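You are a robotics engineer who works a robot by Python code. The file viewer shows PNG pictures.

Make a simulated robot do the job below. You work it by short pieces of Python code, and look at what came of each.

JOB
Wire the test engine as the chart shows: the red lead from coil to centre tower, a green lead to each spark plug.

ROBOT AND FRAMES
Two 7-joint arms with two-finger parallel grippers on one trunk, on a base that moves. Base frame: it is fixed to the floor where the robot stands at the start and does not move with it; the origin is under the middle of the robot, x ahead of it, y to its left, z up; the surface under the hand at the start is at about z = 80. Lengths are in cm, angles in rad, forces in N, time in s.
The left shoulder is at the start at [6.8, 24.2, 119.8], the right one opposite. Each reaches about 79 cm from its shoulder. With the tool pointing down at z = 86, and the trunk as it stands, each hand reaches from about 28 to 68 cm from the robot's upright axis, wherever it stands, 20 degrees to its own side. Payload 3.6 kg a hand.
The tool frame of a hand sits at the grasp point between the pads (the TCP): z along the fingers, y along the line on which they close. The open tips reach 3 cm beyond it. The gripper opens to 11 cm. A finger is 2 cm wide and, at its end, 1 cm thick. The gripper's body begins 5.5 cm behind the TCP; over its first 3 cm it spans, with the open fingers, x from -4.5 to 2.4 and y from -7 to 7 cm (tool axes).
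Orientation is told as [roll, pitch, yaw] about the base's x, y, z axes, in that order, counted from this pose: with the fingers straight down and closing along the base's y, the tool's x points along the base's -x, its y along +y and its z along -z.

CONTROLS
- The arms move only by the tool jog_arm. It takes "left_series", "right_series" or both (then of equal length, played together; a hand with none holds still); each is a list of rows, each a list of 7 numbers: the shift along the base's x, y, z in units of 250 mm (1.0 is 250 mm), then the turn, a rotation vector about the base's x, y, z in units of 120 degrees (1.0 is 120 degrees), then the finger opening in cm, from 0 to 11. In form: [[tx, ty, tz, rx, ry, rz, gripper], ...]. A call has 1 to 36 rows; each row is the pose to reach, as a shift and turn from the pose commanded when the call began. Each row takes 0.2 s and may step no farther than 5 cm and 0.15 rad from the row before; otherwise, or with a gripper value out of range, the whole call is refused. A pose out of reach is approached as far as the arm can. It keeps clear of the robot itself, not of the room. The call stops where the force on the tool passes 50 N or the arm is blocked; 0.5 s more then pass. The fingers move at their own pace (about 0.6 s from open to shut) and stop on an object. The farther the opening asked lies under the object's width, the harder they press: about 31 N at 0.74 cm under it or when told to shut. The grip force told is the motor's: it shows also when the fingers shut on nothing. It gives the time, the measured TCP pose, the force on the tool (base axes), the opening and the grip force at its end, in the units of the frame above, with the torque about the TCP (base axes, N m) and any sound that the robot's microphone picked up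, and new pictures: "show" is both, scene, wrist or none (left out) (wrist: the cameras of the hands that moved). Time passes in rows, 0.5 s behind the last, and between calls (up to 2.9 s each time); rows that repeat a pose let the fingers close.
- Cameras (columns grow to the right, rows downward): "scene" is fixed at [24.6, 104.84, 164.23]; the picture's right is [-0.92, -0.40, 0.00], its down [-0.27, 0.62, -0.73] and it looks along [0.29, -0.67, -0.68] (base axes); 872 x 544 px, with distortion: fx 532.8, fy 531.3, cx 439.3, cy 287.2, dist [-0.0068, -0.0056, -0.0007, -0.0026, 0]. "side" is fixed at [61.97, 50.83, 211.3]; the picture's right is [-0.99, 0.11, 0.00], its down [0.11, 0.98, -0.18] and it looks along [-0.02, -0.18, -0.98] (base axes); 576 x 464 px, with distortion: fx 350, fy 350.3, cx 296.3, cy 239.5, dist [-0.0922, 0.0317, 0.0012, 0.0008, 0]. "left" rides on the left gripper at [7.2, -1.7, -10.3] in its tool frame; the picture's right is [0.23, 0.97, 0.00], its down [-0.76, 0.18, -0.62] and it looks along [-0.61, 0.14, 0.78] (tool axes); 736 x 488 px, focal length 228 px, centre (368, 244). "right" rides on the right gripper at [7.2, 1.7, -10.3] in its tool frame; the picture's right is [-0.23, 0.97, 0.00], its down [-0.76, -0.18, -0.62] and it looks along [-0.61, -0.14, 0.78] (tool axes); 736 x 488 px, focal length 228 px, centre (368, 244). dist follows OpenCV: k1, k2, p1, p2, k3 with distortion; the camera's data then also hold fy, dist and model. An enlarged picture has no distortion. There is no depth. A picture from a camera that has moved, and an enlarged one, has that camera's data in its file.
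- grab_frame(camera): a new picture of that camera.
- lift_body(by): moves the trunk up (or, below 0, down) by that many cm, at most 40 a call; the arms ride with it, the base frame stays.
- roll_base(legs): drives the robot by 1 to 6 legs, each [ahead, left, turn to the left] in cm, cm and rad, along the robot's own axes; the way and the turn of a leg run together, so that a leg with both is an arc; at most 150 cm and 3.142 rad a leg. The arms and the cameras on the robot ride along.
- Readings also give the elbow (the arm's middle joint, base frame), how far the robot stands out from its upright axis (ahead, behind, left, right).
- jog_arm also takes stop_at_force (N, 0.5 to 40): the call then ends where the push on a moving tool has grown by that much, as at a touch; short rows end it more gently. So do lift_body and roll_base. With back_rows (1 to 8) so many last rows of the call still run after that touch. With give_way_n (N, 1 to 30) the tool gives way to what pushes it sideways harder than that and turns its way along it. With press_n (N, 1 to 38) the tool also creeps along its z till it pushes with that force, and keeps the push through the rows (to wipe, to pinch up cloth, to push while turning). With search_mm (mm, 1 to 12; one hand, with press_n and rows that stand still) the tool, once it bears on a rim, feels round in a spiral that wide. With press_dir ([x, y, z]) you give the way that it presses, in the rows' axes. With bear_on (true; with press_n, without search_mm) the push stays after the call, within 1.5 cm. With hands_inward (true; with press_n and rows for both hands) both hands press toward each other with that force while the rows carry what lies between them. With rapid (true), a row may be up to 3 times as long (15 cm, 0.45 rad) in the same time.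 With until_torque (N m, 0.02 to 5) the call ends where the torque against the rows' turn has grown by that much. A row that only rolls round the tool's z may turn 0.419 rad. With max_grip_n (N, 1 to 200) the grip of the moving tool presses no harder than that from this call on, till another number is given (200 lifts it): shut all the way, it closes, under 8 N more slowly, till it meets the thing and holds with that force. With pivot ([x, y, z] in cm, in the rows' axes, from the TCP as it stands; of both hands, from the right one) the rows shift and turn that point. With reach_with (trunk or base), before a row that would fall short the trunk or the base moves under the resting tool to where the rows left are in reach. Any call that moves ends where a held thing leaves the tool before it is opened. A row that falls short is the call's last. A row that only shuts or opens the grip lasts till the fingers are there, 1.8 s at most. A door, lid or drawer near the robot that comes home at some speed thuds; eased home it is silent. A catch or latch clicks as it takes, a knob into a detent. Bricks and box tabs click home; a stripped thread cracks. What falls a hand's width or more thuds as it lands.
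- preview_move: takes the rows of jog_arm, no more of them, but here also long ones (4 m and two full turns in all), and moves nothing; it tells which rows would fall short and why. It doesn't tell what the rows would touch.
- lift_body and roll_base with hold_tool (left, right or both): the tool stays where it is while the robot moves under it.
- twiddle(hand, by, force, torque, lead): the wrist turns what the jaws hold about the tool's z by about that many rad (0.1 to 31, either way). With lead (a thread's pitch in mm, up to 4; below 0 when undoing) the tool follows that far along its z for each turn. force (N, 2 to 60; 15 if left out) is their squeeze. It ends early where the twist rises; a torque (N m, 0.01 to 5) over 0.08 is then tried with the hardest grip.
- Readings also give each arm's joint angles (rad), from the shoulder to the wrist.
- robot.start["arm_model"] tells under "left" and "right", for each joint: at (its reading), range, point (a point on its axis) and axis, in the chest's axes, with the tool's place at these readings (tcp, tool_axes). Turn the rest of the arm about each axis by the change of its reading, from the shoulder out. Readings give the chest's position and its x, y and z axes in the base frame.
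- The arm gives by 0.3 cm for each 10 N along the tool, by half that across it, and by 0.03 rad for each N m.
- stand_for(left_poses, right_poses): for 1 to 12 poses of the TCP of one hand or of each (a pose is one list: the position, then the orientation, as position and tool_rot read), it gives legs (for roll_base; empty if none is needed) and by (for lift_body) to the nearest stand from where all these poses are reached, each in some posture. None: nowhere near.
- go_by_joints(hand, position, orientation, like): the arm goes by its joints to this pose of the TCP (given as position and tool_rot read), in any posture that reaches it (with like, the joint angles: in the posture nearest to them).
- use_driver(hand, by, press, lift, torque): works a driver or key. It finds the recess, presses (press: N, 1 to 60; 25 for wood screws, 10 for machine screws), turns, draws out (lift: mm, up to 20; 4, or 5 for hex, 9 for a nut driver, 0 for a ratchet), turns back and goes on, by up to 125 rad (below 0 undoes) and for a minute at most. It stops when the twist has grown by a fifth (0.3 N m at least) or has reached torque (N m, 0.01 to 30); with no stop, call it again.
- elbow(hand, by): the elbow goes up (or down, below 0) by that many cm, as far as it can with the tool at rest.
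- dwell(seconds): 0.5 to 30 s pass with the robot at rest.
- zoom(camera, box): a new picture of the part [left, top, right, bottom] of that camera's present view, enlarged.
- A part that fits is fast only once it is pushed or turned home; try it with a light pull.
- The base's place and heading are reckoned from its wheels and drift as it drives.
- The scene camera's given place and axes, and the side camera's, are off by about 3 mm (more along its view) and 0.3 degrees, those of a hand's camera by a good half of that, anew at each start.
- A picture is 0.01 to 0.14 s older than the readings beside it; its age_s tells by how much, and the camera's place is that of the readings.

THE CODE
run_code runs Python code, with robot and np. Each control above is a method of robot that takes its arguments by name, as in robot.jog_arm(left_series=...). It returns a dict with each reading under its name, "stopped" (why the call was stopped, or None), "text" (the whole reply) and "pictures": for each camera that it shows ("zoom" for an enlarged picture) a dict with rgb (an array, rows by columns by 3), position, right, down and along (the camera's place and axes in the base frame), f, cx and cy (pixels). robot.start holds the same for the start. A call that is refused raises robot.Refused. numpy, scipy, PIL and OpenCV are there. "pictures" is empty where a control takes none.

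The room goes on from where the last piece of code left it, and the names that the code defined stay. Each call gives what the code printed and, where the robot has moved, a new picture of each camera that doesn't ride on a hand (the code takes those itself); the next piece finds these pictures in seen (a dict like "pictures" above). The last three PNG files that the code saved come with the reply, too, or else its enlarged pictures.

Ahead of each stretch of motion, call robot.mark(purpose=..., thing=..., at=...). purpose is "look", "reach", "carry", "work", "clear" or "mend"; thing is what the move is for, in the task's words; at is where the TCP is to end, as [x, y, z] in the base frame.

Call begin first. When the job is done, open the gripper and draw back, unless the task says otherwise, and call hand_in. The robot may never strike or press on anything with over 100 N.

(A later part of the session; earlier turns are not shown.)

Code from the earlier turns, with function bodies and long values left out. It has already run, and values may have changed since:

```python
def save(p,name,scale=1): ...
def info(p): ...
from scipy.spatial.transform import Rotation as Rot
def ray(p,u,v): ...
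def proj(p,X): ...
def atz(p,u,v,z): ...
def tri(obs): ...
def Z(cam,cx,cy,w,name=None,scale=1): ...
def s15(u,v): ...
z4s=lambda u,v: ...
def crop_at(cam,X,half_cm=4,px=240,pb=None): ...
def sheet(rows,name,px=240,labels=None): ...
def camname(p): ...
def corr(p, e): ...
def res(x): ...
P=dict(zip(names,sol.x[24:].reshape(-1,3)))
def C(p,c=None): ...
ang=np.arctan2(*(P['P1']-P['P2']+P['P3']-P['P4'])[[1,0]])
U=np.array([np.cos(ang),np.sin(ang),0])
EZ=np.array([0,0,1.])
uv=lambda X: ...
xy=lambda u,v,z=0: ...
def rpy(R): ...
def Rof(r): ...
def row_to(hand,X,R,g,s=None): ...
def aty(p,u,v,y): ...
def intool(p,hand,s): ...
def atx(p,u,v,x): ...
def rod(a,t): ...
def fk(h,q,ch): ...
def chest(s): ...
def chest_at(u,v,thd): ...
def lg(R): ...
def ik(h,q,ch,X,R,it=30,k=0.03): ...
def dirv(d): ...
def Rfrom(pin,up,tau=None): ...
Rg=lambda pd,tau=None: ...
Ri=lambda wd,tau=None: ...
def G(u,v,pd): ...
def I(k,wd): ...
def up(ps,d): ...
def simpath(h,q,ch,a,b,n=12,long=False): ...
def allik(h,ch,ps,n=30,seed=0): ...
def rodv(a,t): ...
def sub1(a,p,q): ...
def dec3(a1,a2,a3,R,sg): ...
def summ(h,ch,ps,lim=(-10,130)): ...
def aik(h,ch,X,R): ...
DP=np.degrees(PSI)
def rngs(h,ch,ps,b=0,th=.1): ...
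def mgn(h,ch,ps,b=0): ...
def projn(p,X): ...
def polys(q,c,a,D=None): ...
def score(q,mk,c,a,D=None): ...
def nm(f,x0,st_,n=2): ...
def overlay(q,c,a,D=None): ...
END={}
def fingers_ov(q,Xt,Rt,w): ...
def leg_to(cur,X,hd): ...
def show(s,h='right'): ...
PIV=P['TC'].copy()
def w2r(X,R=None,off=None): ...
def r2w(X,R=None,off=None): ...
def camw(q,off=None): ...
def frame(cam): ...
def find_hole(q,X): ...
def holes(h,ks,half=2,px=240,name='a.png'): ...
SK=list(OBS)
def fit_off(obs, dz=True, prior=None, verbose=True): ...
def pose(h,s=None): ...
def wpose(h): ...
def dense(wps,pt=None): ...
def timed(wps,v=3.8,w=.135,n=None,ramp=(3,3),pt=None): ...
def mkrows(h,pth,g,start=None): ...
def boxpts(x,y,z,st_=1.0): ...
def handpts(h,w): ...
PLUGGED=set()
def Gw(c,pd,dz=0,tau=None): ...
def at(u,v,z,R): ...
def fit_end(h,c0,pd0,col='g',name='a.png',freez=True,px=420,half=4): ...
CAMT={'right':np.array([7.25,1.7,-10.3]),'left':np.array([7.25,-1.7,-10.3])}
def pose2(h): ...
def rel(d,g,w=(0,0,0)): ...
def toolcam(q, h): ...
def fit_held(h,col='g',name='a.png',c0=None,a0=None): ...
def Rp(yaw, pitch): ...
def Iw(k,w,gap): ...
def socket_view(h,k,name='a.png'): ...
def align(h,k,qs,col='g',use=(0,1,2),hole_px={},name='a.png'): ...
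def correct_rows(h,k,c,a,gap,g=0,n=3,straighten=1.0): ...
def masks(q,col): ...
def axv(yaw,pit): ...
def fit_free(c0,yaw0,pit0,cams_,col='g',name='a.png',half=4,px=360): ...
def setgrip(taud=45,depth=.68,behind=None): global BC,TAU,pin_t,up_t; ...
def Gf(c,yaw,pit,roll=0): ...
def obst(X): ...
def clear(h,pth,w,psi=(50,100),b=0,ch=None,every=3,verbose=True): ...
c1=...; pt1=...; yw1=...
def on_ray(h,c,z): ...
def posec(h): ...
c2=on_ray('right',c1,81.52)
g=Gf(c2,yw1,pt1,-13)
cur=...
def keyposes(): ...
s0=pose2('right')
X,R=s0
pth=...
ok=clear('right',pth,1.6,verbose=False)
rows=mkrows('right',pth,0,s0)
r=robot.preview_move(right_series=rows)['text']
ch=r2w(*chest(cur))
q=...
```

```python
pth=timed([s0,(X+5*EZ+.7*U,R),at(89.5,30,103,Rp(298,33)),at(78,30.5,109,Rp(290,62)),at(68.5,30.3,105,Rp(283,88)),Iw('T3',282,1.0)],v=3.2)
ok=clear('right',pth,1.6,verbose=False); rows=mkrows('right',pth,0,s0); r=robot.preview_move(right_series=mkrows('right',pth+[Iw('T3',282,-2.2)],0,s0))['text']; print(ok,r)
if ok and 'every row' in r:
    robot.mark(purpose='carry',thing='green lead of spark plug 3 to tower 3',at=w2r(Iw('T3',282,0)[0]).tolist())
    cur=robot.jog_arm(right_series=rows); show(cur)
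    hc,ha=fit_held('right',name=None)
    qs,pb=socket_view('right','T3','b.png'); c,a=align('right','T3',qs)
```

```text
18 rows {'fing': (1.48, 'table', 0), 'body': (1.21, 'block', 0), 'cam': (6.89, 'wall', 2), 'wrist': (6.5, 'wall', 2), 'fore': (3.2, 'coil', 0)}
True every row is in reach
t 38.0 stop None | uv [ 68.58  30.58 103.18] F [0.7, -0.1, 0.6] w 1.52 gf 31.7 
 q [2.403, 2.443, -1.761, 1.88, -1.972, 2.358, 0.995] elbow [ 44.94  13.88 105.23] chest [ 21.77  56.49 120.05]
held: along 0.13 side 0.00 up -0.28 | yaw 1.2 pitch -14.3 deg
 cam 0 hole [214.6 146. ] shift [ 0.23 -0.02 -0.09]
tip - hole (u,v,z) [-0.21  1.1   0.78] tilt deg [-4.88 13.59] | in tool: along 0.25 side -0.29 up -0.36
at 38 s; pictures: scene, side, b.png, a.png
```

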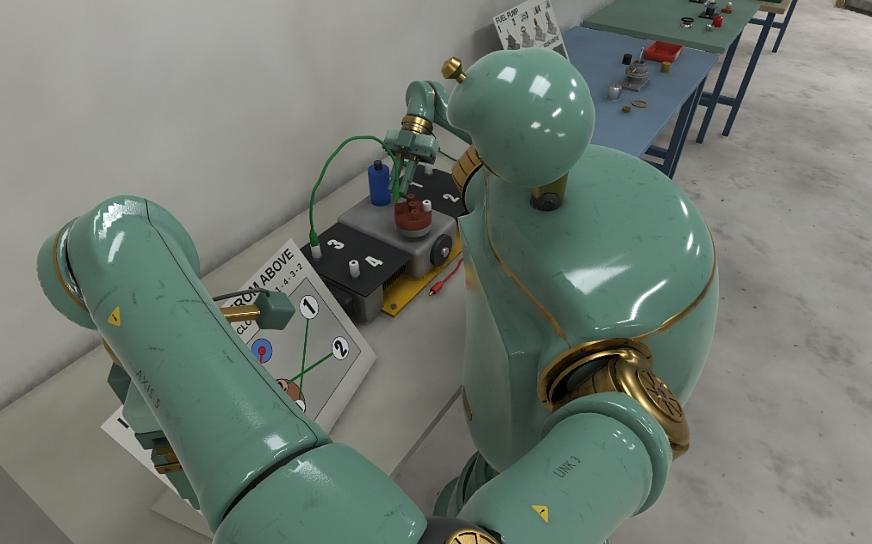

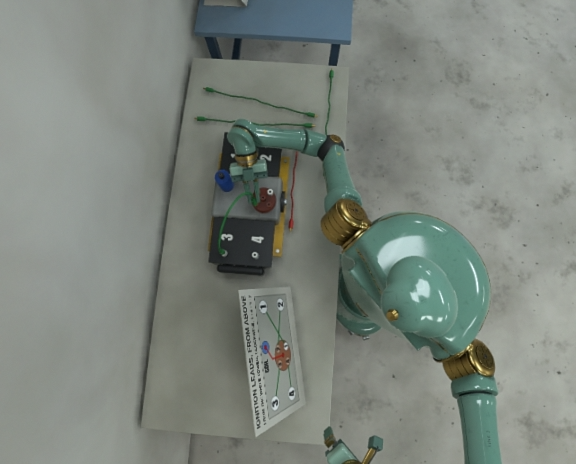

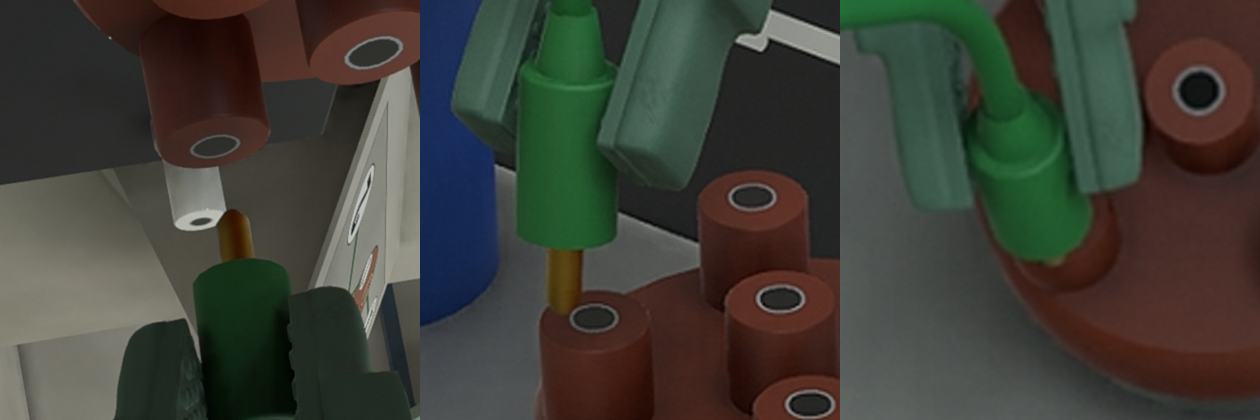

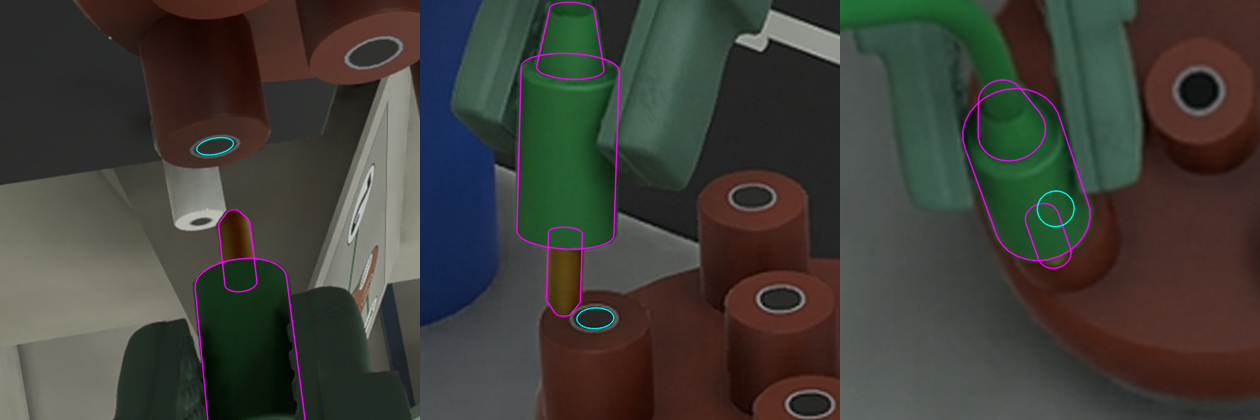

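```python
def nudge(h,k,c,a,gap=.3,straighten=1.0):
    X,R=wpose(h); w=np.cross(a,-EZ); n=np.linalg.norm(w); w=w/n*np.arcsin(n)*straighten; tip=c+2.8*a; d=P[k]+gap*EZ-tip
    N=max(3,int(np.ceil(np.linalg.norm(w)/.07))); rows=[]
    for i in range(1,N+1):
        s=i/N; sl=min(1,i/(N-1)); rows.append(rel(d*[sl,sl,s**1.5]+(Rot.from_rotvec(w*s).as_matrix()-np.eye(3))@(X-tip),0,w*s))
    return rows
rows=nudge('right','T3',c,a,.3); r=robot.preview_move(right_series=rows)['text']; print(r)
if 'every row' in r:
    cur=robot.jog_arm(right_series=rows); show(cur)
    hc,ha=fit_held('right',name=None)
    qs,pb=socket_view('right','T3','b.png'); c,a=align('right','T3',qs)
```

```text
every row is in reach
t 39.1 stop None | uv [ 68.43  30.65 103.23] F [0.5, 0.8, 0.6] w 1.52 gf 30.4 
 q [2.318, 2.419, -1.703, 2.023, -2.086, 2.304, 1.077] elbow [ 44.83  13.   107.19] chest [ 21.74  56.51 120.05]
held: along 0.16 side -0.08 up -0.03 | yaw -1.1 pitch 7.3 deg
 cam 0 hole [210.8 149.2] shift [0.08 0.01 0.01]
tip - hole (u,v,z) [ 0.07 -0.04  0.29] tilt deg [-0.77  1.  ] | in tool: along 0.20 side -0.30 up -0.27
at 39 s; pictures: scene, side, b.png, a.png
```

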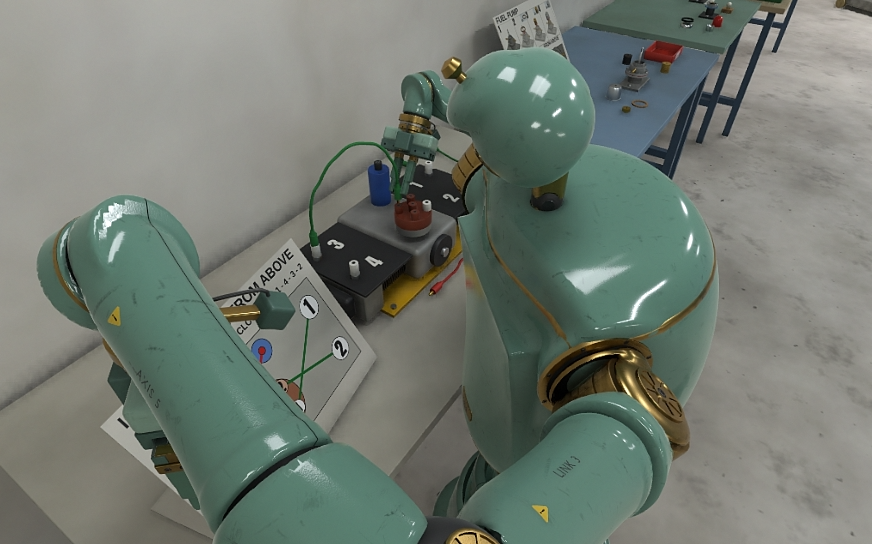

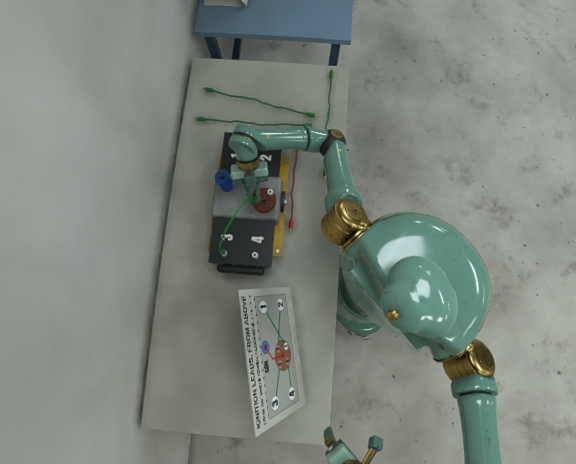

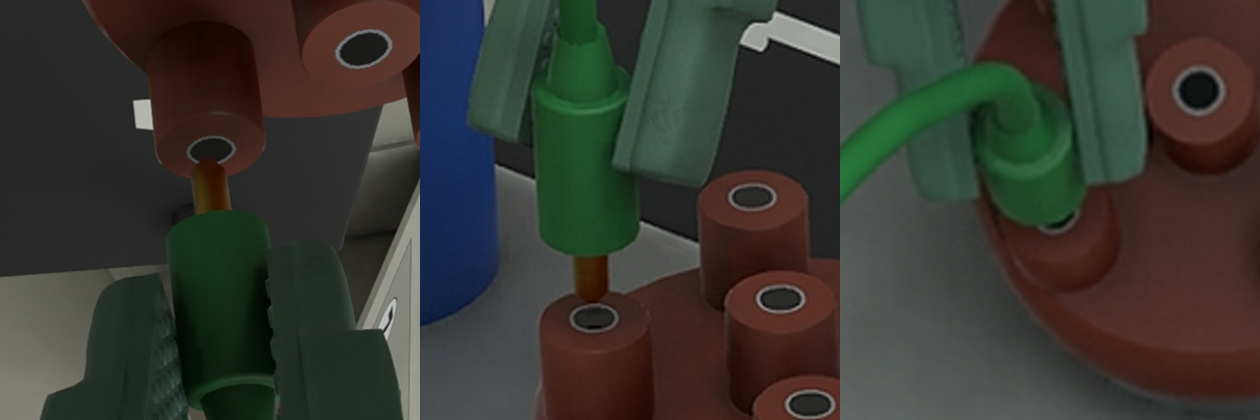

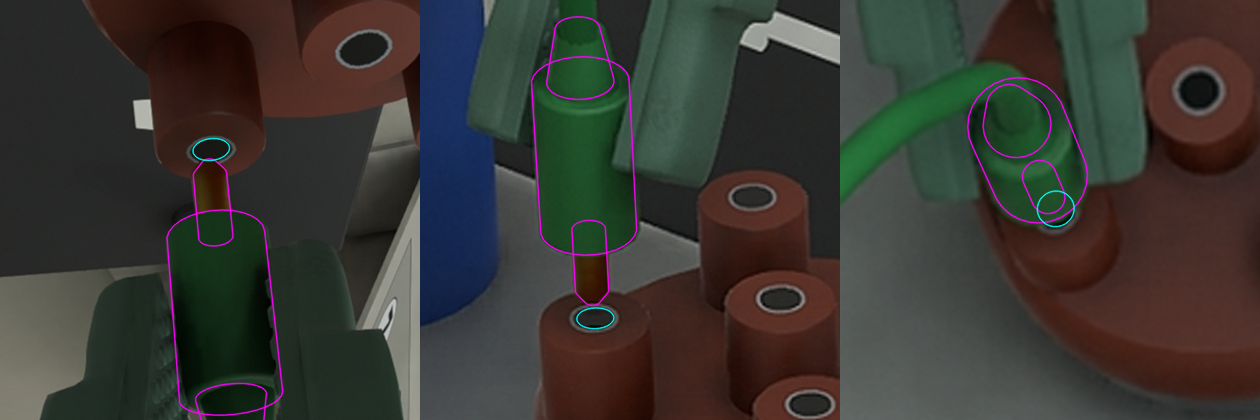

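```python
def insert(h,k,c,a,thing,F=14,extra=.55):
    global cur
    e=P[k]-(c+2.8*a); X,R=pose(h); z0=X[2]; lat=e*[1,1,0]
    robot.mark(purpose='work',thing=thing,at=(X+e-1.4*EZ).tolist())
    rows=[rel(lat-d*EZ,0) for d in np.arange(.2,-e[2]+1.4+extra,.2)]
    cur=robot.jog_arm(**{h+'_series':rows},stop_at_force=F); show(cur,h)
    print('went %.2f need %.2f'%(z0-cur[h+'_position'][2],-e[2]+1.4),'heard',cur.get('heard'))
insert('right','T3',c,a,'green lead into tower 3')
qs,pb=socket_view('right','T3','b.png')
```

```text
t 41.8 stop stopped in row 11 (right hand): the force on the tool changed by as much as was asked; the commanded pose now lies on the row's line, as far along as the tool got | uv [ 68.45  30.73 101.72] F [-0.7, 0.4, -5.0] w 1.52 gf 31.0 
 q [2.339, 2.445, -1.747, 2.023, -2.107, 2.286, 1.063] elbow [ 44.33  13.11 106.5 ] chest [ 21.79  56.49 120.  ]
went 1.51 need 1.69 heard snap
at 42 s; pictures: scene, side, b.png
```

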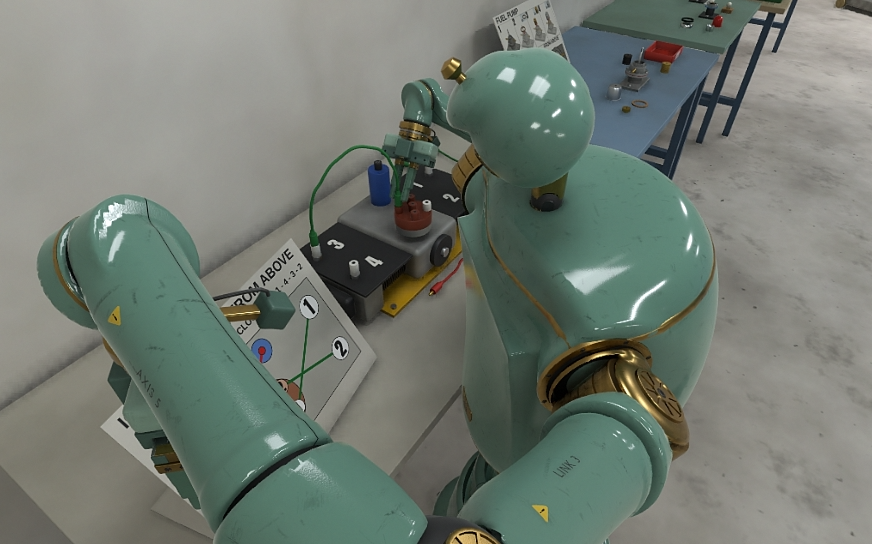

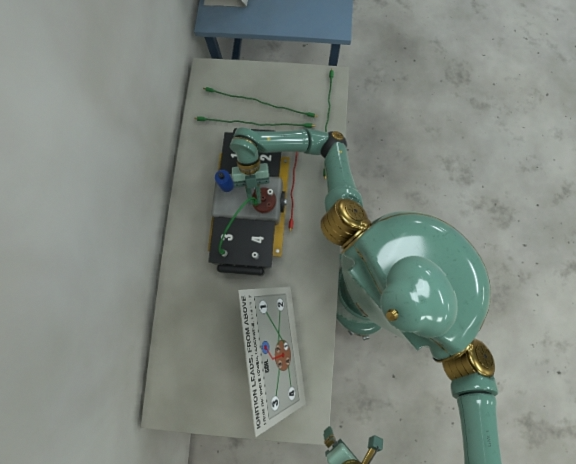

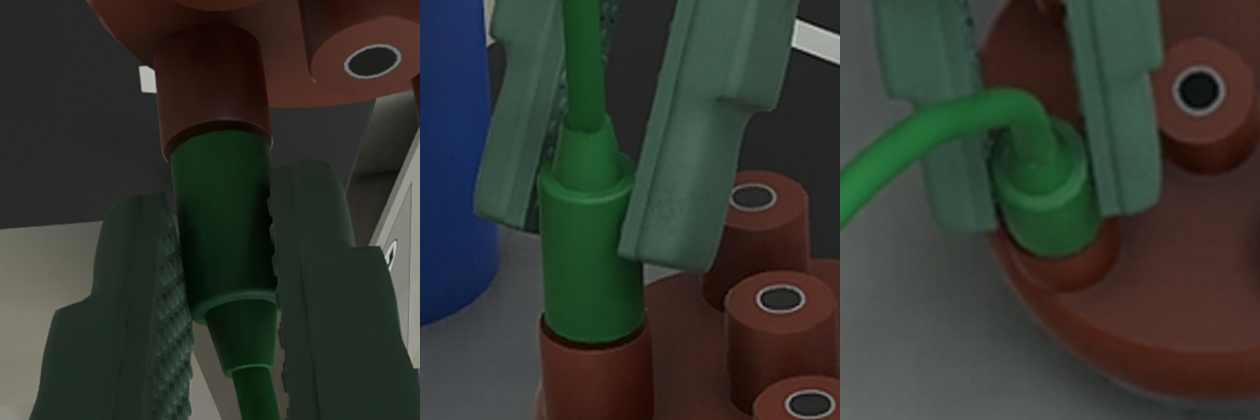

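```python
PLUGGED.add('T3'); c,a=align('right','T3',qs,use=(1,2))
setgrip(45)
KP=keyposes(); KP['P2']=Iw('P2',215,0); KP['T4']=Iw('T4',185,0); KP['C_r']=Gw(*END['C_r'])
for k in('T3','TC','C_l','P4'): KP.pop(k)
KL=dict(TC=Iw('TC',180,0),P4=Iw('P4',165,0),hang=at(52,27,104,Ri(150)))
out=[]
for u in (8,10,12,14,16):
  for v in range(8,30,3):
    for th in range(15,45,5):
        ch=chest_at(u,v,th); ms=[mgn('right',ch,ps,1) for ps in KP.values()]+[mgn('left',ch,ps,1) for ps in KL.values()]
        out.append((round(min(ms),2),u,v,th,np.array(ms)))
out.sort(key=lambda o:-o[0]); print(list(KP)+list(KL))
for o in out[:8]: print(*o)
ch=chest_at(*out[0][1:4])
for n,ps in KP.items(): print('  ',n,rngs('right',ch,ps,1,.03))
for n,ps in KL.items(): print(' L',n,rngs('left',ch,ps,1,.03))
```

```text
tip - hole (u,v,z) [-0.05  0.13 -1.5 ] tilt deg [-4.99  7.25] | in tool: along 0.57 side -0.31 up -0.12
['A_near', 'P2', 'A_far', 'T2', 'R_r', 'CO', 'B_near', 'P1', 'B_far', 'T1', 'T4', 'C_r', 'TC', 'P4', 'hang']
0.16 8 17 35 [0.33 0.16 1.14 0.3  0.57 0.65 0.36 0.84 0.16 0.17 0.25 0.38 0.16 0.54
 0.55]
0.16 12 11 20 [0.35 0.18 1.12 0.62 0.54 0.62 0.34 0.81 0.17 0.5  0.42 0.22 0.64 0.86
 0.16]
0.16 12 14 20 [0.34 0.16 1.14 0.52 0.54 0.72 0.34 0.82 0.16 0.4  0.37 0.26 0.66 0.81
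 0.17]
0.15 12 8 20 [0.36 0.2  1.11 0.7  0.54 0.5  0.34 0.82 0.15 0.61 0.4  0.19 0.62 0.91
 0.16]
0.14 8 8 35 [0.35 0.14 1.09 0.55 0.55 0.76 0.35 0.78 0.26 0.43 0.35 0.22 0.38 0.53
 0.58]
0.14 8 14 35 [0.34 0.14 1.15 0.37 0.54 0.69 0.35 0.81 0.21 0.25 0.27 0.32 0.24 0.57
 0.58]
0.14 10 11 25 [0.34 0.18 1.14 0.58 0.54 0.63 0.33 0.83 0.14 0.46 0.41 0.24 0.59 0.98
 0.32]
0.14 12 17 20 [0.33 0.16 1.17 0.44 0.53 0.7  0.34 0.83 0.14 0.31 0.33 0.31 0.57 0.78
 0.19]
   A_near d=48.2 psi 52..104(56) best 80 mg 0.33 q [-0.48  1.24  0.18  1.48  2.53 -2.19  1.35] el [ 42. -25. 110.]
   P2 d=28.4 psi 20..148(64) best 96 mg 0.16 q [-0.9   1.11  0.85  2.36  1.14 -1.01  0.82] el [ 36. -28. 112.]
   A_far d=51.0 psi 56..148(96) best 84 mg 1.19 q [ 0.14  1.34 -0.3   1.32  1.39 -1.17 -1.81] el [ 47. -22. 112.]
   T2 d=32.1 psi 52..148(100) best 68 mg 0.30 q [ 2.13  0.89 -2.21  2.22  1.19 -1.47  2.24] el [ 57.  -6. 127.]
   R_r d=39.3 psi 52..88(40) best 72 mg 0.57 q [ 1.41  0.97 -2.    1.92  2.05 -2.25  0.94] el [ 57.  -8. 113.]
   CO d=52.4 psi 76..148(76) best 148 mg 0.86 q [ 1.01  0.72 -0.15  1.23  2.   -2.01 -0.22] el [ 55.  -4. 107.]
   B_near d=46.9 psi 52..104(56) best 80 mg 0.36 q [-0.03  1.3  -0.31  1.56  2.51 -2.16  1.37] el [ 46. -23. 110.]
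   P1 d=44.5 psi 84..148(68) best 96 mg 0.84 q [-0.29  1.34  0.37  1.68  2.01 -0.96 -0.33] el [ 45. -24. 113.]
   B_far d=58.9 psi 32..148(120) best 64 mg 0.43 q [ 1.2   1.01 -1.68  0.62  1.57 -0.33 -2.58] el [ 55. -10. 110.]
   T1 d=28.7 psi 52..148(100) best 59 mg 0.17 q [ 2.26  0.76 -2.36  2.35  1.22 -1.51  2.47] el [ 57.  -3. 131.]
   T4 d=34.4 psi 36..116(84) best 84 mg 0.25 q [ 1.74  0.65 -1.74  2.12  1.57 -2.19  2.75] el [ 59.   3. 120.]
   C_r d=34.2 psi 80..148(72) best 116 mg 0.38 q [-0.73  0.21  0.85  2.13  0.59 -1.99 -0.86] el [ 15. -18.  99.]
 L TC d=51.5 psi 48..140(96) best 96 mg 0.16 q [ 1.58 -0.24 -1.56  1.29  1.15 -1.33  1.44] el [ 30.  49. 116.]
 L P4 d=53.6 psi 36..148(116) best 96 mg 0.54 q [ 1.51  0.14 -1.54  1.15  1.46 -0.84  0.43] el [ 24.  60. 114.]
 L hang d=39.3 psi 12..148(136) best 92 mg 0.55 q [ 1.67  0.15 -1.56  1.92  1.32 -1.15  1.11] el [ 24.  60. 119.]
at 42 s; pictures: a.png
```

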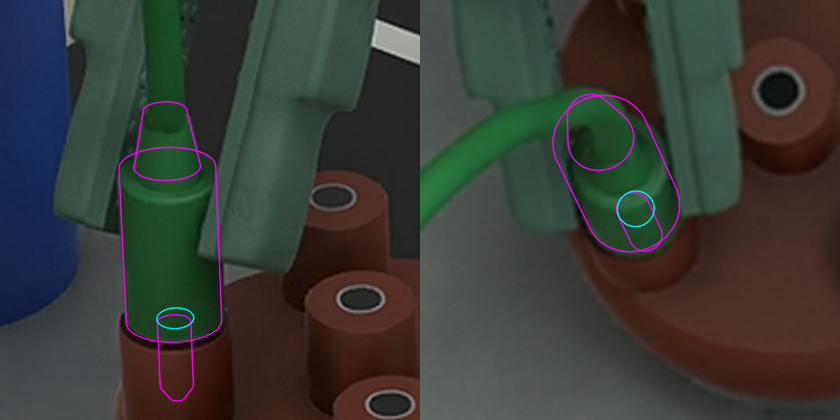

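```python
s0=pose2('right'); back=(s0[0]-7.5*s0[1][:,2],s0[1])
bp=r2w(np.r_[np.mean([cur['robot x, y, heading'][:2]],0),0]); bp=xy(17.93,51.6); hd=ang+np.radians(44.9)
leg=leg_to([bp[0],bp[1],hd],xy(11,12),ang+np.radians(27)); print(leg)
sw=[];swl=[]
for s in np.linspace(0.001,1,12):
    th=leg[2]*s; d=rod(EZ,hd+th/2)@np.r_[leg[:2],0]*s*np.sin(th/2)/(th/2); Rz=rod(EZ,th)
    sw.append((bp+d+Rz@(back[0]-bp),Rz@back[1])); L=wpose('left'); swl.append((bp+d+Rz@(L[0]-bp),Rz@L[1]))
    print(uv(bp+d)[:2].round(1),uv(sw[-1][0]).round(),uv(swl[-1][0]).round())
f,bd,cm=handpts('right',3); m=min(min(d.min() for d in obst(X+np.vstack([f,bd,cm])@R.T).values()) for X,R in sw); print(m)
rows=[rel([0,0,0],3.0)]+mkrows('right',timed([s0,back],v=2.5,ramp=(2,2)),3.0,s0); r=robot.preview_move(right_series=rows)['text']; print(r)
if m>2 and 'every row' in r:
    robot.mark(purpose='clear',thing='green lead in tower 3',at=w2r(back[0]).tolist())
    cur=robot.jog_arm(right_series=rows); show(cur)
    t=Z('scene',380,190,200,'a.png'); t=Z('side',245,205,120,'b.png',1.4)
```

```text
[-28.976065110360047, -28.103064843158457, -0.31241393610698504]
[17.9 51.6] [ 68.  24. 108.] [ 37.  97. 123.]
[17.8 47.9] [ 67.  19. 108.] [ 38.  92. 123.]
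[17.6 44.2] [ 66.  14. 108.] [ 39.  88. 123.]
[17.3 40.6] [ 65.   9. 108.] [ 40.  84. 123.]
[16.8 36.9] [ 64.   4. 108.] [ 40.  80. 123.]
[16.3 33.3] [ 62.  -1. 108.] [ 41.  75. 123.]
[15.7 29.7] [ 60.  -6. 108.] [ 42.  71. 123.]
[14.9 26.1] [ 59. -11. 108.] [ 42.  67. 123.]
[14.1 22.5] [ 57. -16. 108.] [ 42.  62. 123.]
[13.2 19. ] [ 55. -20. 108.] [ 43.  58. 123.]
[12.1 15.5] [ 53. -25. 108.] [ 43.  54. 123.]
[11. 12.] [ 50. -30. 108.] [ 43.  49. 123.]
5.399907371489846
every row is in reach
t 45.0 stop None | uv [ 69.24  26.24 107.98] F [-0.1, 0.2, -0.2] w 2.95 gf 0.2 
 q [2.155, 2.36, -1.504, 1.881, -2.049, 2.426, 0.92] elbow [ 45.13  11.33 111.42] chest [ 21.76  56.48 120.05]
at 45 s; pictures: scene, side, a.png, b.png
```

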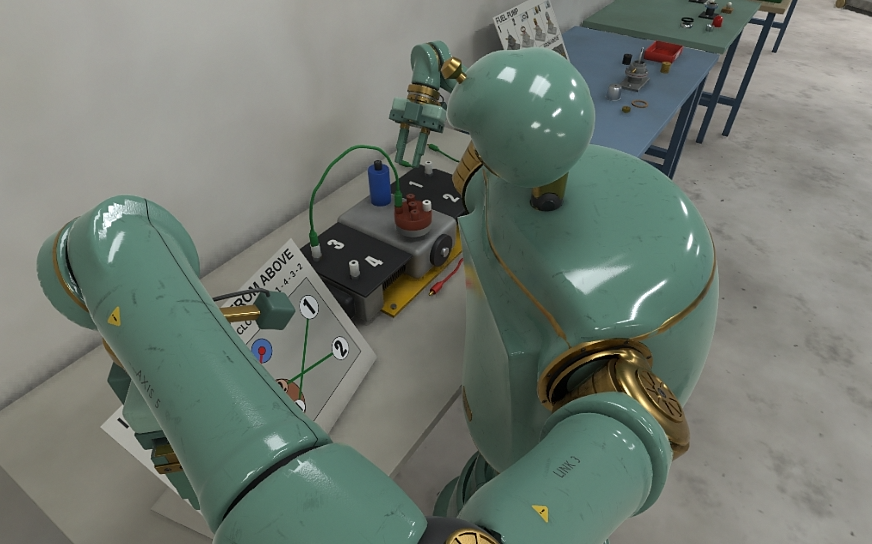

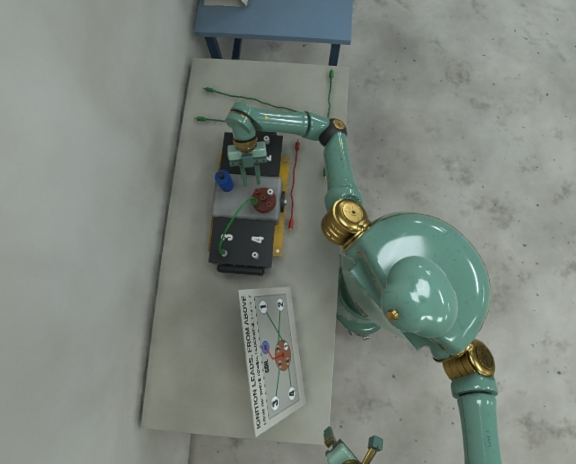

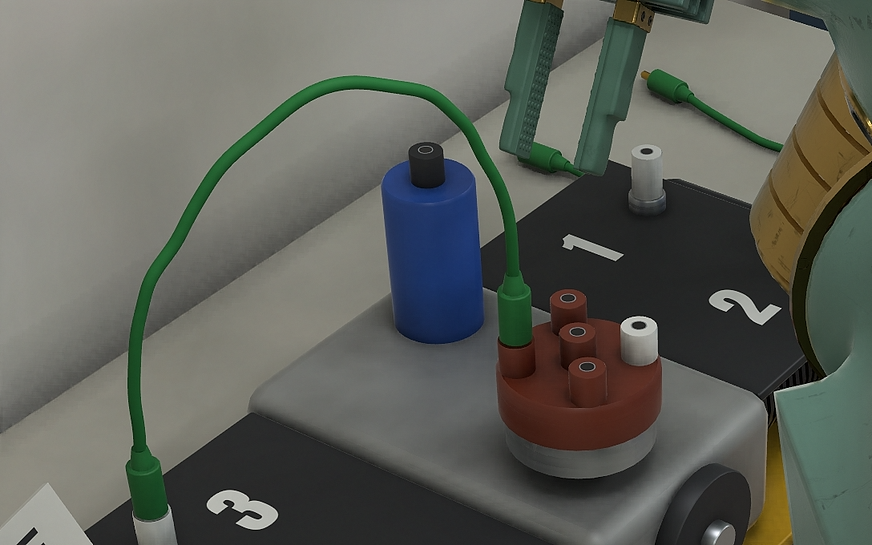

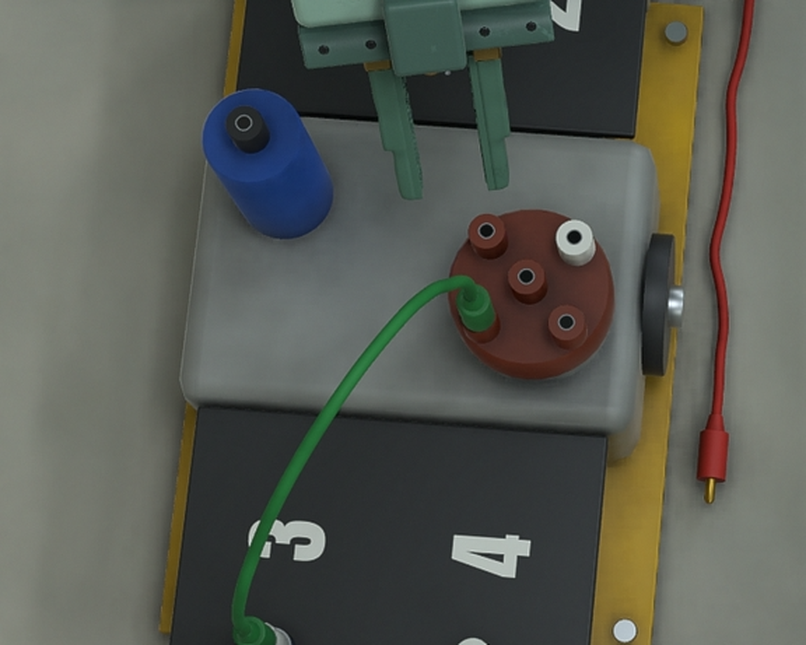

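```python
robot.mark(purpose='reach',thing='green lead for spark plug 2',at=w2r(Gw(*END['A_near'])[0]).tolist())
cur=robot.roll_base(legs=[leg]); show(cur); show(cur,'left'); print(cur['robot x, y, heading'])
o=cur['robot x, y, heading']; dth=ang+np.radians(27)-o[2]
OFF=np.r_[(xy(11,12)-PIV-rod(EZ,dth)@(np.r_[o[:2],0]-PIV))[:2],.2,dth]; print(OFF)
hsl,pbl=holes('left',SK,3,name='a.png'); save(pbl,'b.png',1.3); pbr=frame('right'); save(pbr,'c.png',1.3)
```

```text
t 48.3 stop None | uv [ 52.56 -28.57 108.04] F [0.4, 0.1, 0.0] w 2.95 gf 0.2 
 q [2.155, 2.361, -1.506, 1.881, -2.049, 2.424, 0.92] elbow [ 24.93 -35.42 111.35] chest [ 16.52  14.56 120.06]
t 48.3 stop None | uv [ 42.8   50.2  122.44] F [-0.5, -0.5, -0.2] w 10.98 gf 0.2 
 q [2.354, 0.674, -1.754, 1.695, 2.85, -2.161, 1.772] elbow [ 17.27  62.05 135.46] chest [ 16.52  14.56 120.06]
[14.45, 10.0, 0.307]
[-1.28 -1.63  0.2  -0.02]
at 48 s; pictures: scene, side, a.png, b.png, c.png
```

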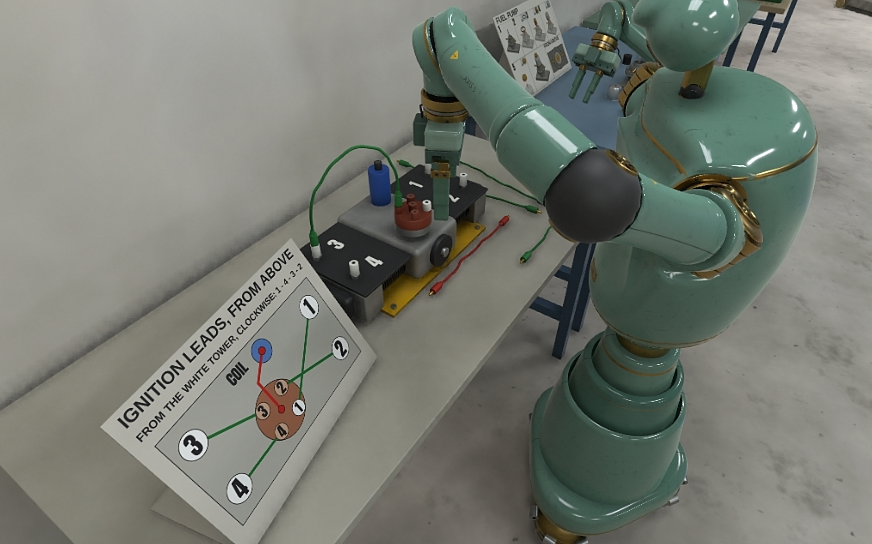

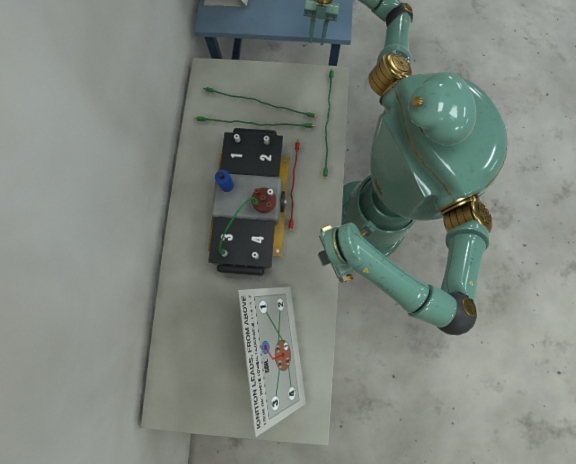

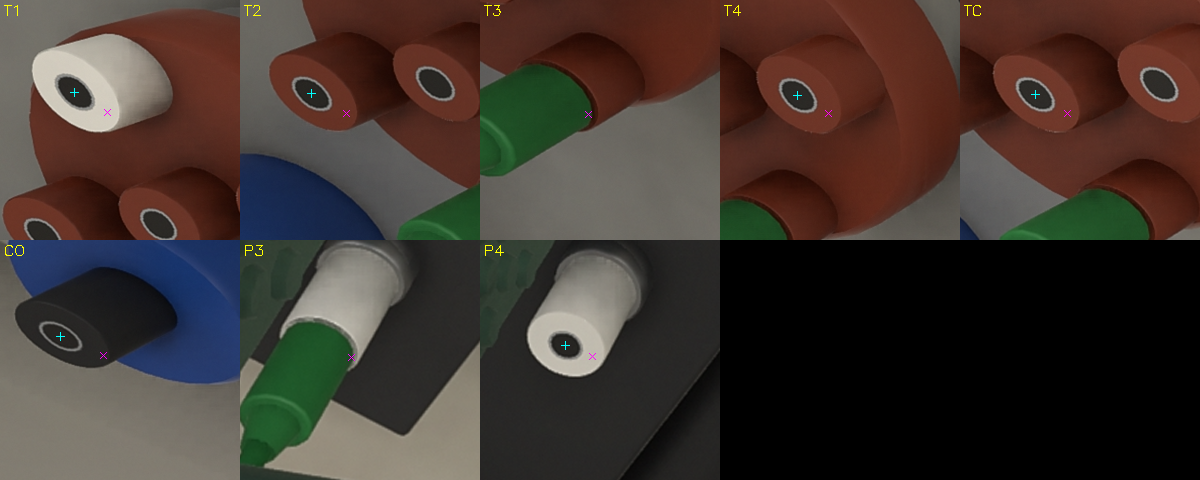

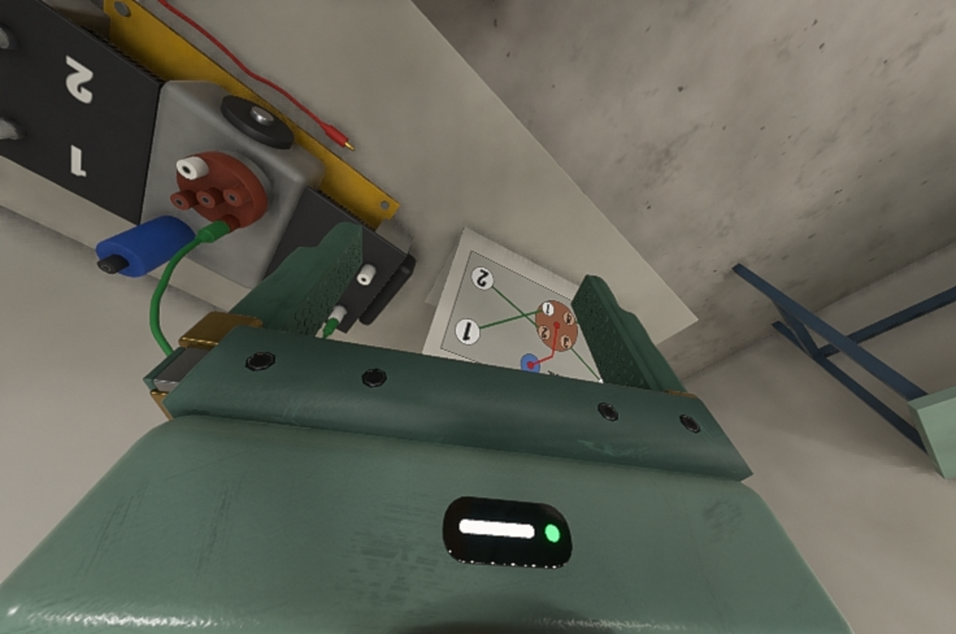

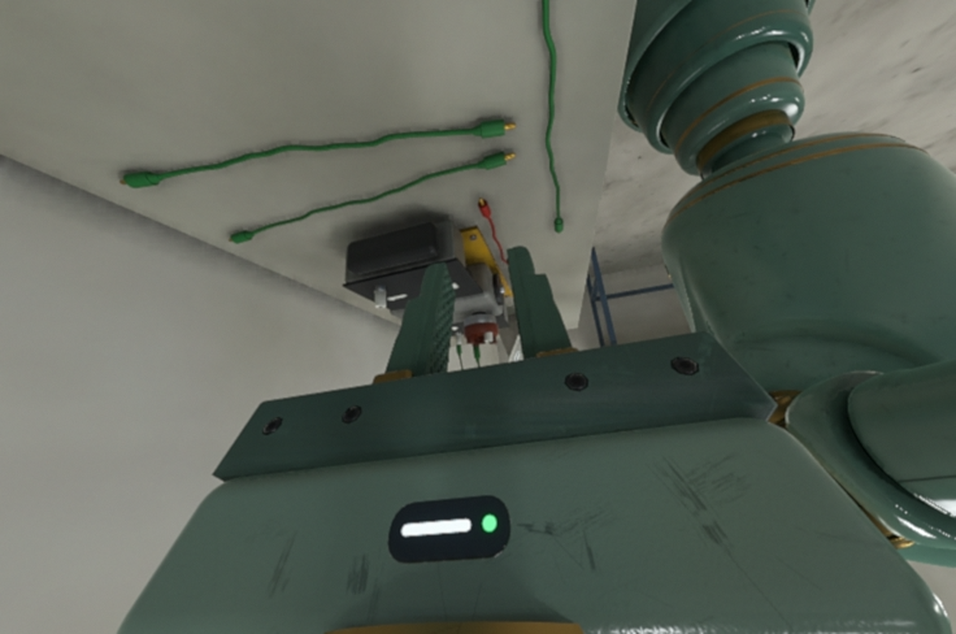

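```python
obs=[(P[k],C(q_),c,4) for k,(q_,c) in hsl.items()]
OFF=fit_off(obs,prior=[2,2,.05,.02])
for k in('A_near','B_near','A_far','B_far'):
    q=C(crop_at('right',w2r(END[k][0]),4,360,pbr)); qw=camw(q); mk=masks(qw,'g')
    x=nm(lambda x:-score(qw,mk,np.r_[x[:2],81.0],dirv(END[k][1])),END[k][0][:2],[.4,.4],2)
    obs.append((np.r_[END[k][0][:2],81.0],q,projn(qw,np.r_[x,81.0])[0],4))
OFF=fit_off(obs,prior=[2,2,.05,.02])
ch=r2w(*chest(cur)); q0=np.array(cur['right_joint angles'])
for dz in(6,10):
    g=Gw(*END['A_near'],dz); r=aik('right',ch,*g); print(rngs('right',ch,g,1))
    for ps in(60,72,84,96):
        i=np.abs(DP-ps).argmin(); print(ps,r['q'][1][i],r['mg'][1][i].round(2),uv(r['el'][i]))
g=Gw(*END['A_near'],8); r=aik('right',ch,*g); q1=r['q'][1][np.abs(DP-68).argmin()]
for s in np.linspace(0,1,11):
    X,R,pts,_=fk('right',q0+(q1-q0)*s,ch); print(round(s,1),uv(X).round(),uv(pts[5]).round(),uv(pts[3]).round())
```

```text
off [-1.15 -0.95  0.19] -0.98 res [ 0.   0.1  0.2  0.  -0.  -0.  -0.   0.   0.3 -0.1 -0.5 -0.2]
off [-1.03 -1.06  0.07] -0.98 res [ 0.4 -0.1  0.5 -0.   0.5 -0.1  0.4 -0.1  0.3  0.1  0.6  0.  -0.6 -0.4
 -0.6 -0.4 -0.2 -1.  -0.3 -1.1]
d=42.5 psi 68..96(32) best 76 mg 0.22 q [ 0.26  1.46 -0.6   1.77  2.64 -2.01  1.51] el [ 45. -32. 115.]
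60 [ 2.22  1.43 -2.73  1.77  2.68 -1.73  1.27] -0.17 [ 47.93 -30.85 120.27]
72 [ 0.7   1.5  -1.08  1.77  2.65 -1.94  1.45] 0.22 [ 45.86 -32.17 116.55]
84 [-0.01  1.37 -0.23  1.77  2.66 -2.17  1.64] 0.21 [ 43.9  -32.6  112.56]
96 [-0.09  1.21 -0.02  1.77  2.73 -2.45  1.88] 0.13 [ 42.15 -32.13 108.49]
d=41.0 psi 76..80(8) best 76 mg 0.11 q [-0.17  1.54 -0.11  1.84  2.75 -2.07  1.58] el [ 45. -33. 118.]
60 [ 2.74  1.39  3.09  1.84  2.77 -1.79  1.32] -0.52 [ 47.14 -31.27 123.07]
72 [ 2.62  1.55 -2.94  1.84  2.75 -1.99  1.51] -0.37 [ 45.33 -32.72 119.09]
84 [-0.21  1.43  0.03  1.84  2.77 -2.23  1.72] 0.09 [ 43.67 -33.26 114.82]
96 [-0.16  1.27  0.11  1.84  2.89 -2.53  2.  ] -0.02 [ 42.23 -32.87 110.47]
0.0 [ 51. -30. 108.] [ 49. -41. 123.] [ 23. -36. 111.]
0.1 [ 56. -24. 110.] [ 53. -38. 122.] [ 26. -37. 112.]
0.2 [ 61. -18. 114.] [ 56. -36. 120.] [ 28. -37. 113.]
0.3 [ 66. -15. 119.] [ 59. -33. 119.] [ 31. -37. 113.]
0.4 [ 72. -15. 120.] [ 61. -30. 117.] [ 33. -37. 114.]
0.5 [ 78. -16. 117.] [ 63. -27. 115.] [ 36. -36. 115.]
0.6 [ 81. -17. 109.] [ 64. -25. 113.] [ 38. -36. 116.]
0.7 [ 79. -17.  99.] [ 65. -22. 111.] [ 40. -35. 117.]
0.8 [ 71. -15.  91.] [ 66. -20. 109.] [ 42. -34. 117.]
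0.9 [ 61. -14.  89.] [ 66. -18. 107.] [ 44. -33. 118.]
1.0 [ 53. -14.  91.] [ 66. -17. 105.] [ 46. -32. 119.]
at 48 s; pictures: 218_zoom.png, 219_zoom.png, 220_zoom.png
```

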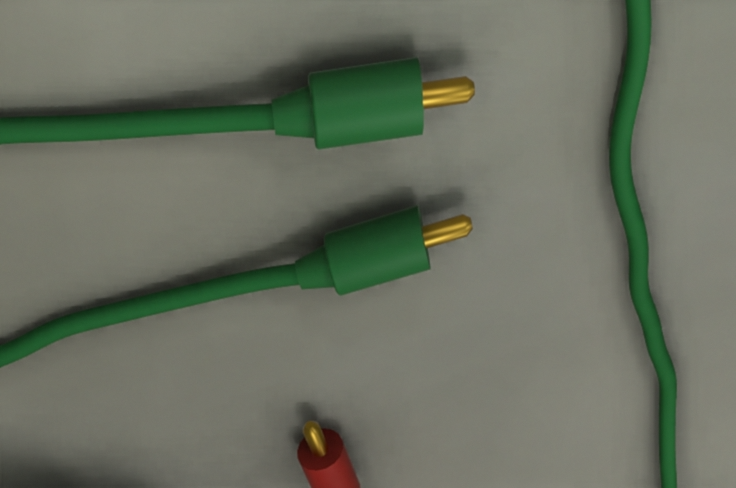

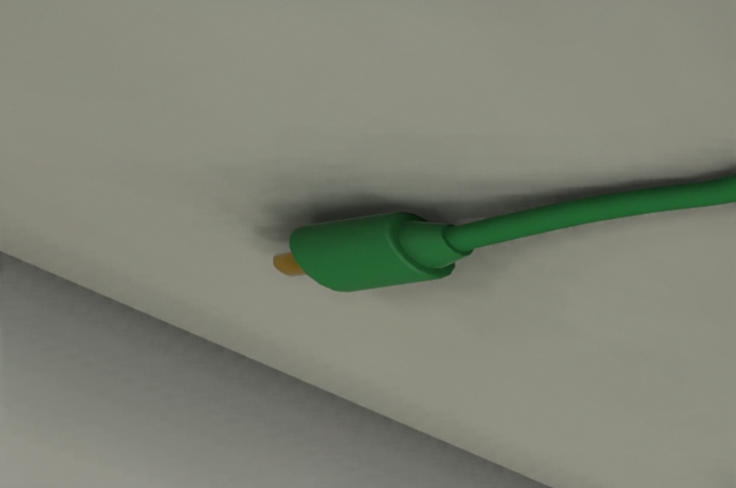

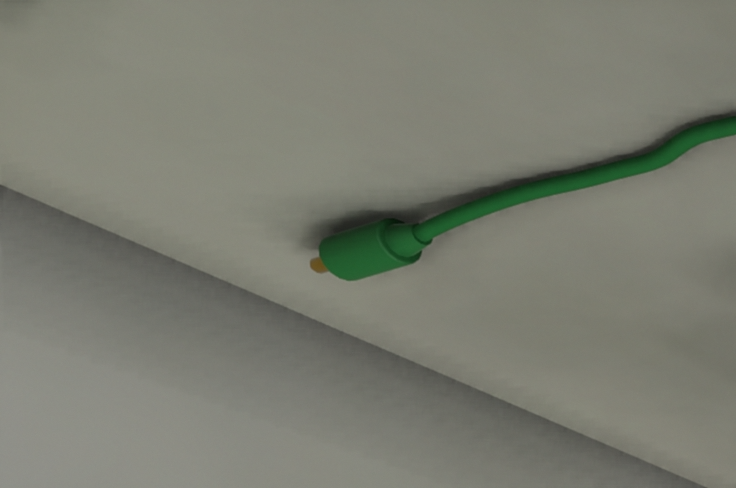

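```python
OFF[2]=0.2
out=[]
for u in(60,66,72,78):
  for v in(-24,-18):
    for z in(92,98,104):
      for pit in(30,45,60,75):
        g=at(u,v,z,Rp(175,pit)); r=aik('right',ch,*g)
        if r is None: continue
        for ps in(84,96,108):
            i=np.abs(DP-ps).argmin()
            if r['mg'][1][i]<.15: continue
            q1=r['q'][1][i]; Xs=np.array([fk('right',q0+(q1-q0)*s,ch)[0] for s in np.linspace(0,1,13)])
            d=Xs[-1]-Xs[0]; tt=np.clip((Xs-Xs[0])@d/(d@d),0,1); dev=np.linalg.norm(Xs-Xs[0]-np.outer(tt,d),axis=1).max()
            ln=np.linalg.norm(np.diff(Xs,axis=0),axis=1).sum()+np.linalg.norm(Xs[-1]-END['A_near'][0])
            out.append((round(dev,1),round(ln),u,v,z,pit,ps,q1))
out=[o for o in out if o[0]<19]; out.sort(key=lambda o:o[1])
for o in out[:10]: print(*o)
```

```text
at 48 s; pictures: none, as the robot has not moved
```

```python
out=[]
for u in(66,74,82):
  for v in(-28,-20):
    for z in(96,104,110):
      for pit in(45,65,85):
       for yaw in(175,205):
        g=at(u,v,z,Rp(yaw,pit)); r=aik('right',ch,*g)
        if r is None: continue
        for ps in(84,100):
            i=np.abs(DP-ps).argmin()
            if r['mg'][1][i]<.1: continue
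            q1=r['q'][1][i]; Xs=np.array([fk('right',q0+(q1-q0)*s,ch)[0] for s in np.linspace(0,1,13)])
            d=Xs[-1]-Xs[0]; tt=np.clip((Xs-Xs[0])@d/(d@d),0,1); dev=np.linalg.norm(Xs-Xs[0]-np.outer(tt,d),axis=1).max()
            ln=np.linalg.norm(np.diff(Xs,axis=0),axis=1).sum()+np.linalg.norm(Xs[-1]-END['A_near'][0])
            out.append((round(dev,1),round(ln),u,v,z,yaw,pit,ps,q1))
o2=sorted([o for o in out if o[0]<19],key=lambda o:o[1])
for o in o2[:6]: print(*o)
for k,dz in(('A_far',6),('A_far',12),('B_far',8)):
    g=Gw(*END[k],dz); r=aik('right',ch,*g)
    for ps in(72,88,104):
        i=np.abs(DP-ps).argmin(); q1=r['q'][1][i]; Xs=np.array([fk('right',q0+(q1-q0)*s,ch)[0] for s in np.linspace(0,1,13)])
        d=Xs[-1]-Xs[0]; tt=np.clip((Xs-Xs[0])@d/(d@d),0,1); print(k,dz,ps,q1,r['mg'][1][i].round(2),np.linalg.norm(Xs-Xs[0]-np.outer(tt,d),axis=1).max().round(1))
s0=pose2('right')
pth=timed([s0,at(53,-20,94,Rp(215,35)),Gw(*END['A_near'],3.5)])+[Gw(*END['A_near'])]
print(len(pth),robot.preview_move(right_series=mkrows('right',pth,3,s0))['text'])
for k in('P2','P1','T2','T1','T4'):
    for w in(215,230,245,260): print(k,w,rngs('right',ch,Iw(k,w,0),0,.03))
```

```text
18.9 118 82 -28 110 175 65 100 [ 2.54  1.48 -2.14  1.28  2.02 -1.83  0.91]
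A_far 6 72 [ 1.35  1.16 -1.66  1.01  1.11 -0.63 -1.95] 0.91 23.5
A_far 6 88 [ 1.03  1.14 -1.12  1.01  1.03 -0.76 -2.07] 0.93 29.5
A_far 6 104 [ 0.81  1.06 -0.68  1.01  0.94 -0.87 -2.19] 0.81 35.2
A_far 12 72 [ 1.63  1.24 -1.88  1.13  1.22 -0.73 -1.96] 0.69 21.1
A_far 12 88 [ 1.2   1.23 -1.22  1.13  1.14 -0.89 -2.05] 0.95 27.5
A_far 12 104 [ 0.88  1.15 -0.69  1.13  1.04 -1.02 -2.15] 0.85 33.8
B_far 8 72 [ 1.52  1.   -1.83  1.07  1.14 -0.67 -1.94] 0.74 22.0
B_far 8 88 [ 1.27  1.   -1.37  1.07  1.06 -0.81 -2.05] 0.95 27.2
B_far 8 104 [ 1.05  0.95 -0.94  1.07  0.97 -0.93 -2.17] 0.83 32.4
20 every row is in reach
P2 215 d=27.0 psi 88..100(16) best 92 mg 0.04 q [ 0.16  1.4  -0.31  2.41 -2.82  1.14 -2.5 ] el [ 45. -32. 114.]
P2 230 d=29.6 psi 84..144(44) best 84 mg 0.20 q [-0.41  1.51  0.24  2.31 -2.42  0.77 -2.77] el [ 44. -33. 117.]
P2 245 d=33.1 psi 84..148(68) best 108 mg 0.34 q [-0.1   1.16  0.18  2.18 -2.11  1.13  2.63] el [ 42. -32. 107.]
P2 260 d=36.9 psi 80..148(72) best 80 mg 0.50 q [ 1.79  1.54 -1.95  2.02 -1.37  0.74  2.21] el [ 46. -32. 119.]
P1 215 d=37.6 psi 68..132(48) best 80 mg 0.37 q [ 1.71  1.36 -1.87  1.99 -2.49  0.79 -2.48] el [ 50. -29. 119.]
P1 230 d=40.2 psi 68..148(56) best 128 mg 0.38 q [ 0.37  0.9  -0.03  1.88 -2.47  1.4   2.63] el [ 46. -25. 102.]
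P1 245 d=43.7 psi 68..148(84) best 119 mg 0.71 q [ 0.47  1.02 -0.16  1.71 -2.1   1.32  2.3 ] el [ 48. -26. 105.]
P1 260 d=47.6 psi 64..148(88) best 84 mg 1.00 q [ 1.45  1.29 -1.53  1.52 -1.23  0.97  1.87] el [ 52. -27. 117.]
T2 215 d=35.3 psi 40..148(52) best 56 mg 0.21 q [ 2.2   0.55 -2.29  2.09 -2.65  1.08 -1.65] el [ 57.  -8. 131.]
T2 230 d=35.6 psi 48..108(64) best 64 mg 0.29 q [ 2.12  0.72 -2.21  2.07 -2.57  0.86 -1.97] el [ 58. -12. 128.]
T2 245 d=37.3 psi 52..136(64) best 72 mg 0.49 q [ 2.    0.85 -2.06  2.   -2.25  0.68 -2.51] el [ 58. -16. 125.]
T2 260 d=40.2 psi 52..148(64) best 128 mg 0.42 q [ 0.94  0.69 -0.64  1.88 -2.4   1.5   2.58] el [ 54. -14. 104.]
T1 215 d=32.1 psi 36..148(48) best 48 mg 0.17 q [ 2.3   0.43 -2.38  2.21 -2.69  1.12 -1.43] el [ 56.  -5. 135.]
T1 230 d=32.1 psi 44..96(56) best 64 mg 0.17 q [ 2.13  0.7  -2.2   2.22 -2.69  1.   -1.87] el [ 58. -12. 129.]
T1 245 d=33.5 psi 52..108(60) best 68 mg 0.35 q [ 2.09  0.82 -2.17  2.16 -2.45  0.72 -2.23] el [ 58. -15. 127.]
T1 260 d=36.2 psi 52..148(72) best 132 mg 0.32 q [ 0.83  0.65 -0.57  2.05 -2.54  1.61  2.64] el [ 53. -14. 102.]
T4 215 d=35.5 psi 32..128(52) best 48 mg 0.25 q [ 2.25  0.31 -2.31  2.08 -2.61  1.11 -1.46] el [ 56.  -1. 134.]
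T4 230 d=35.1 psi 40..96(60) best 56 mg 0.23 q [ 2.18  0.49 -2.26  2.1  -2.63  0.92 -1.72] el [ 57.  -6. 131.]
T4 245 d=36.1 psi 44..112(72) best 68 mg 0.42 q [ 2.03  0.68 -2.09  2.05 -2.44  0.76 -2.21] el [ 59. -11. 127.]
T4 260 d=38.5 psi 48..148(72) best 59 mg 0.30 q [ 2.15  0.66 -2.27  1.95 -1.92  0.38 -2.67] el [ 58. -11. 129.]
at 48 s; pictures: scene, side
```

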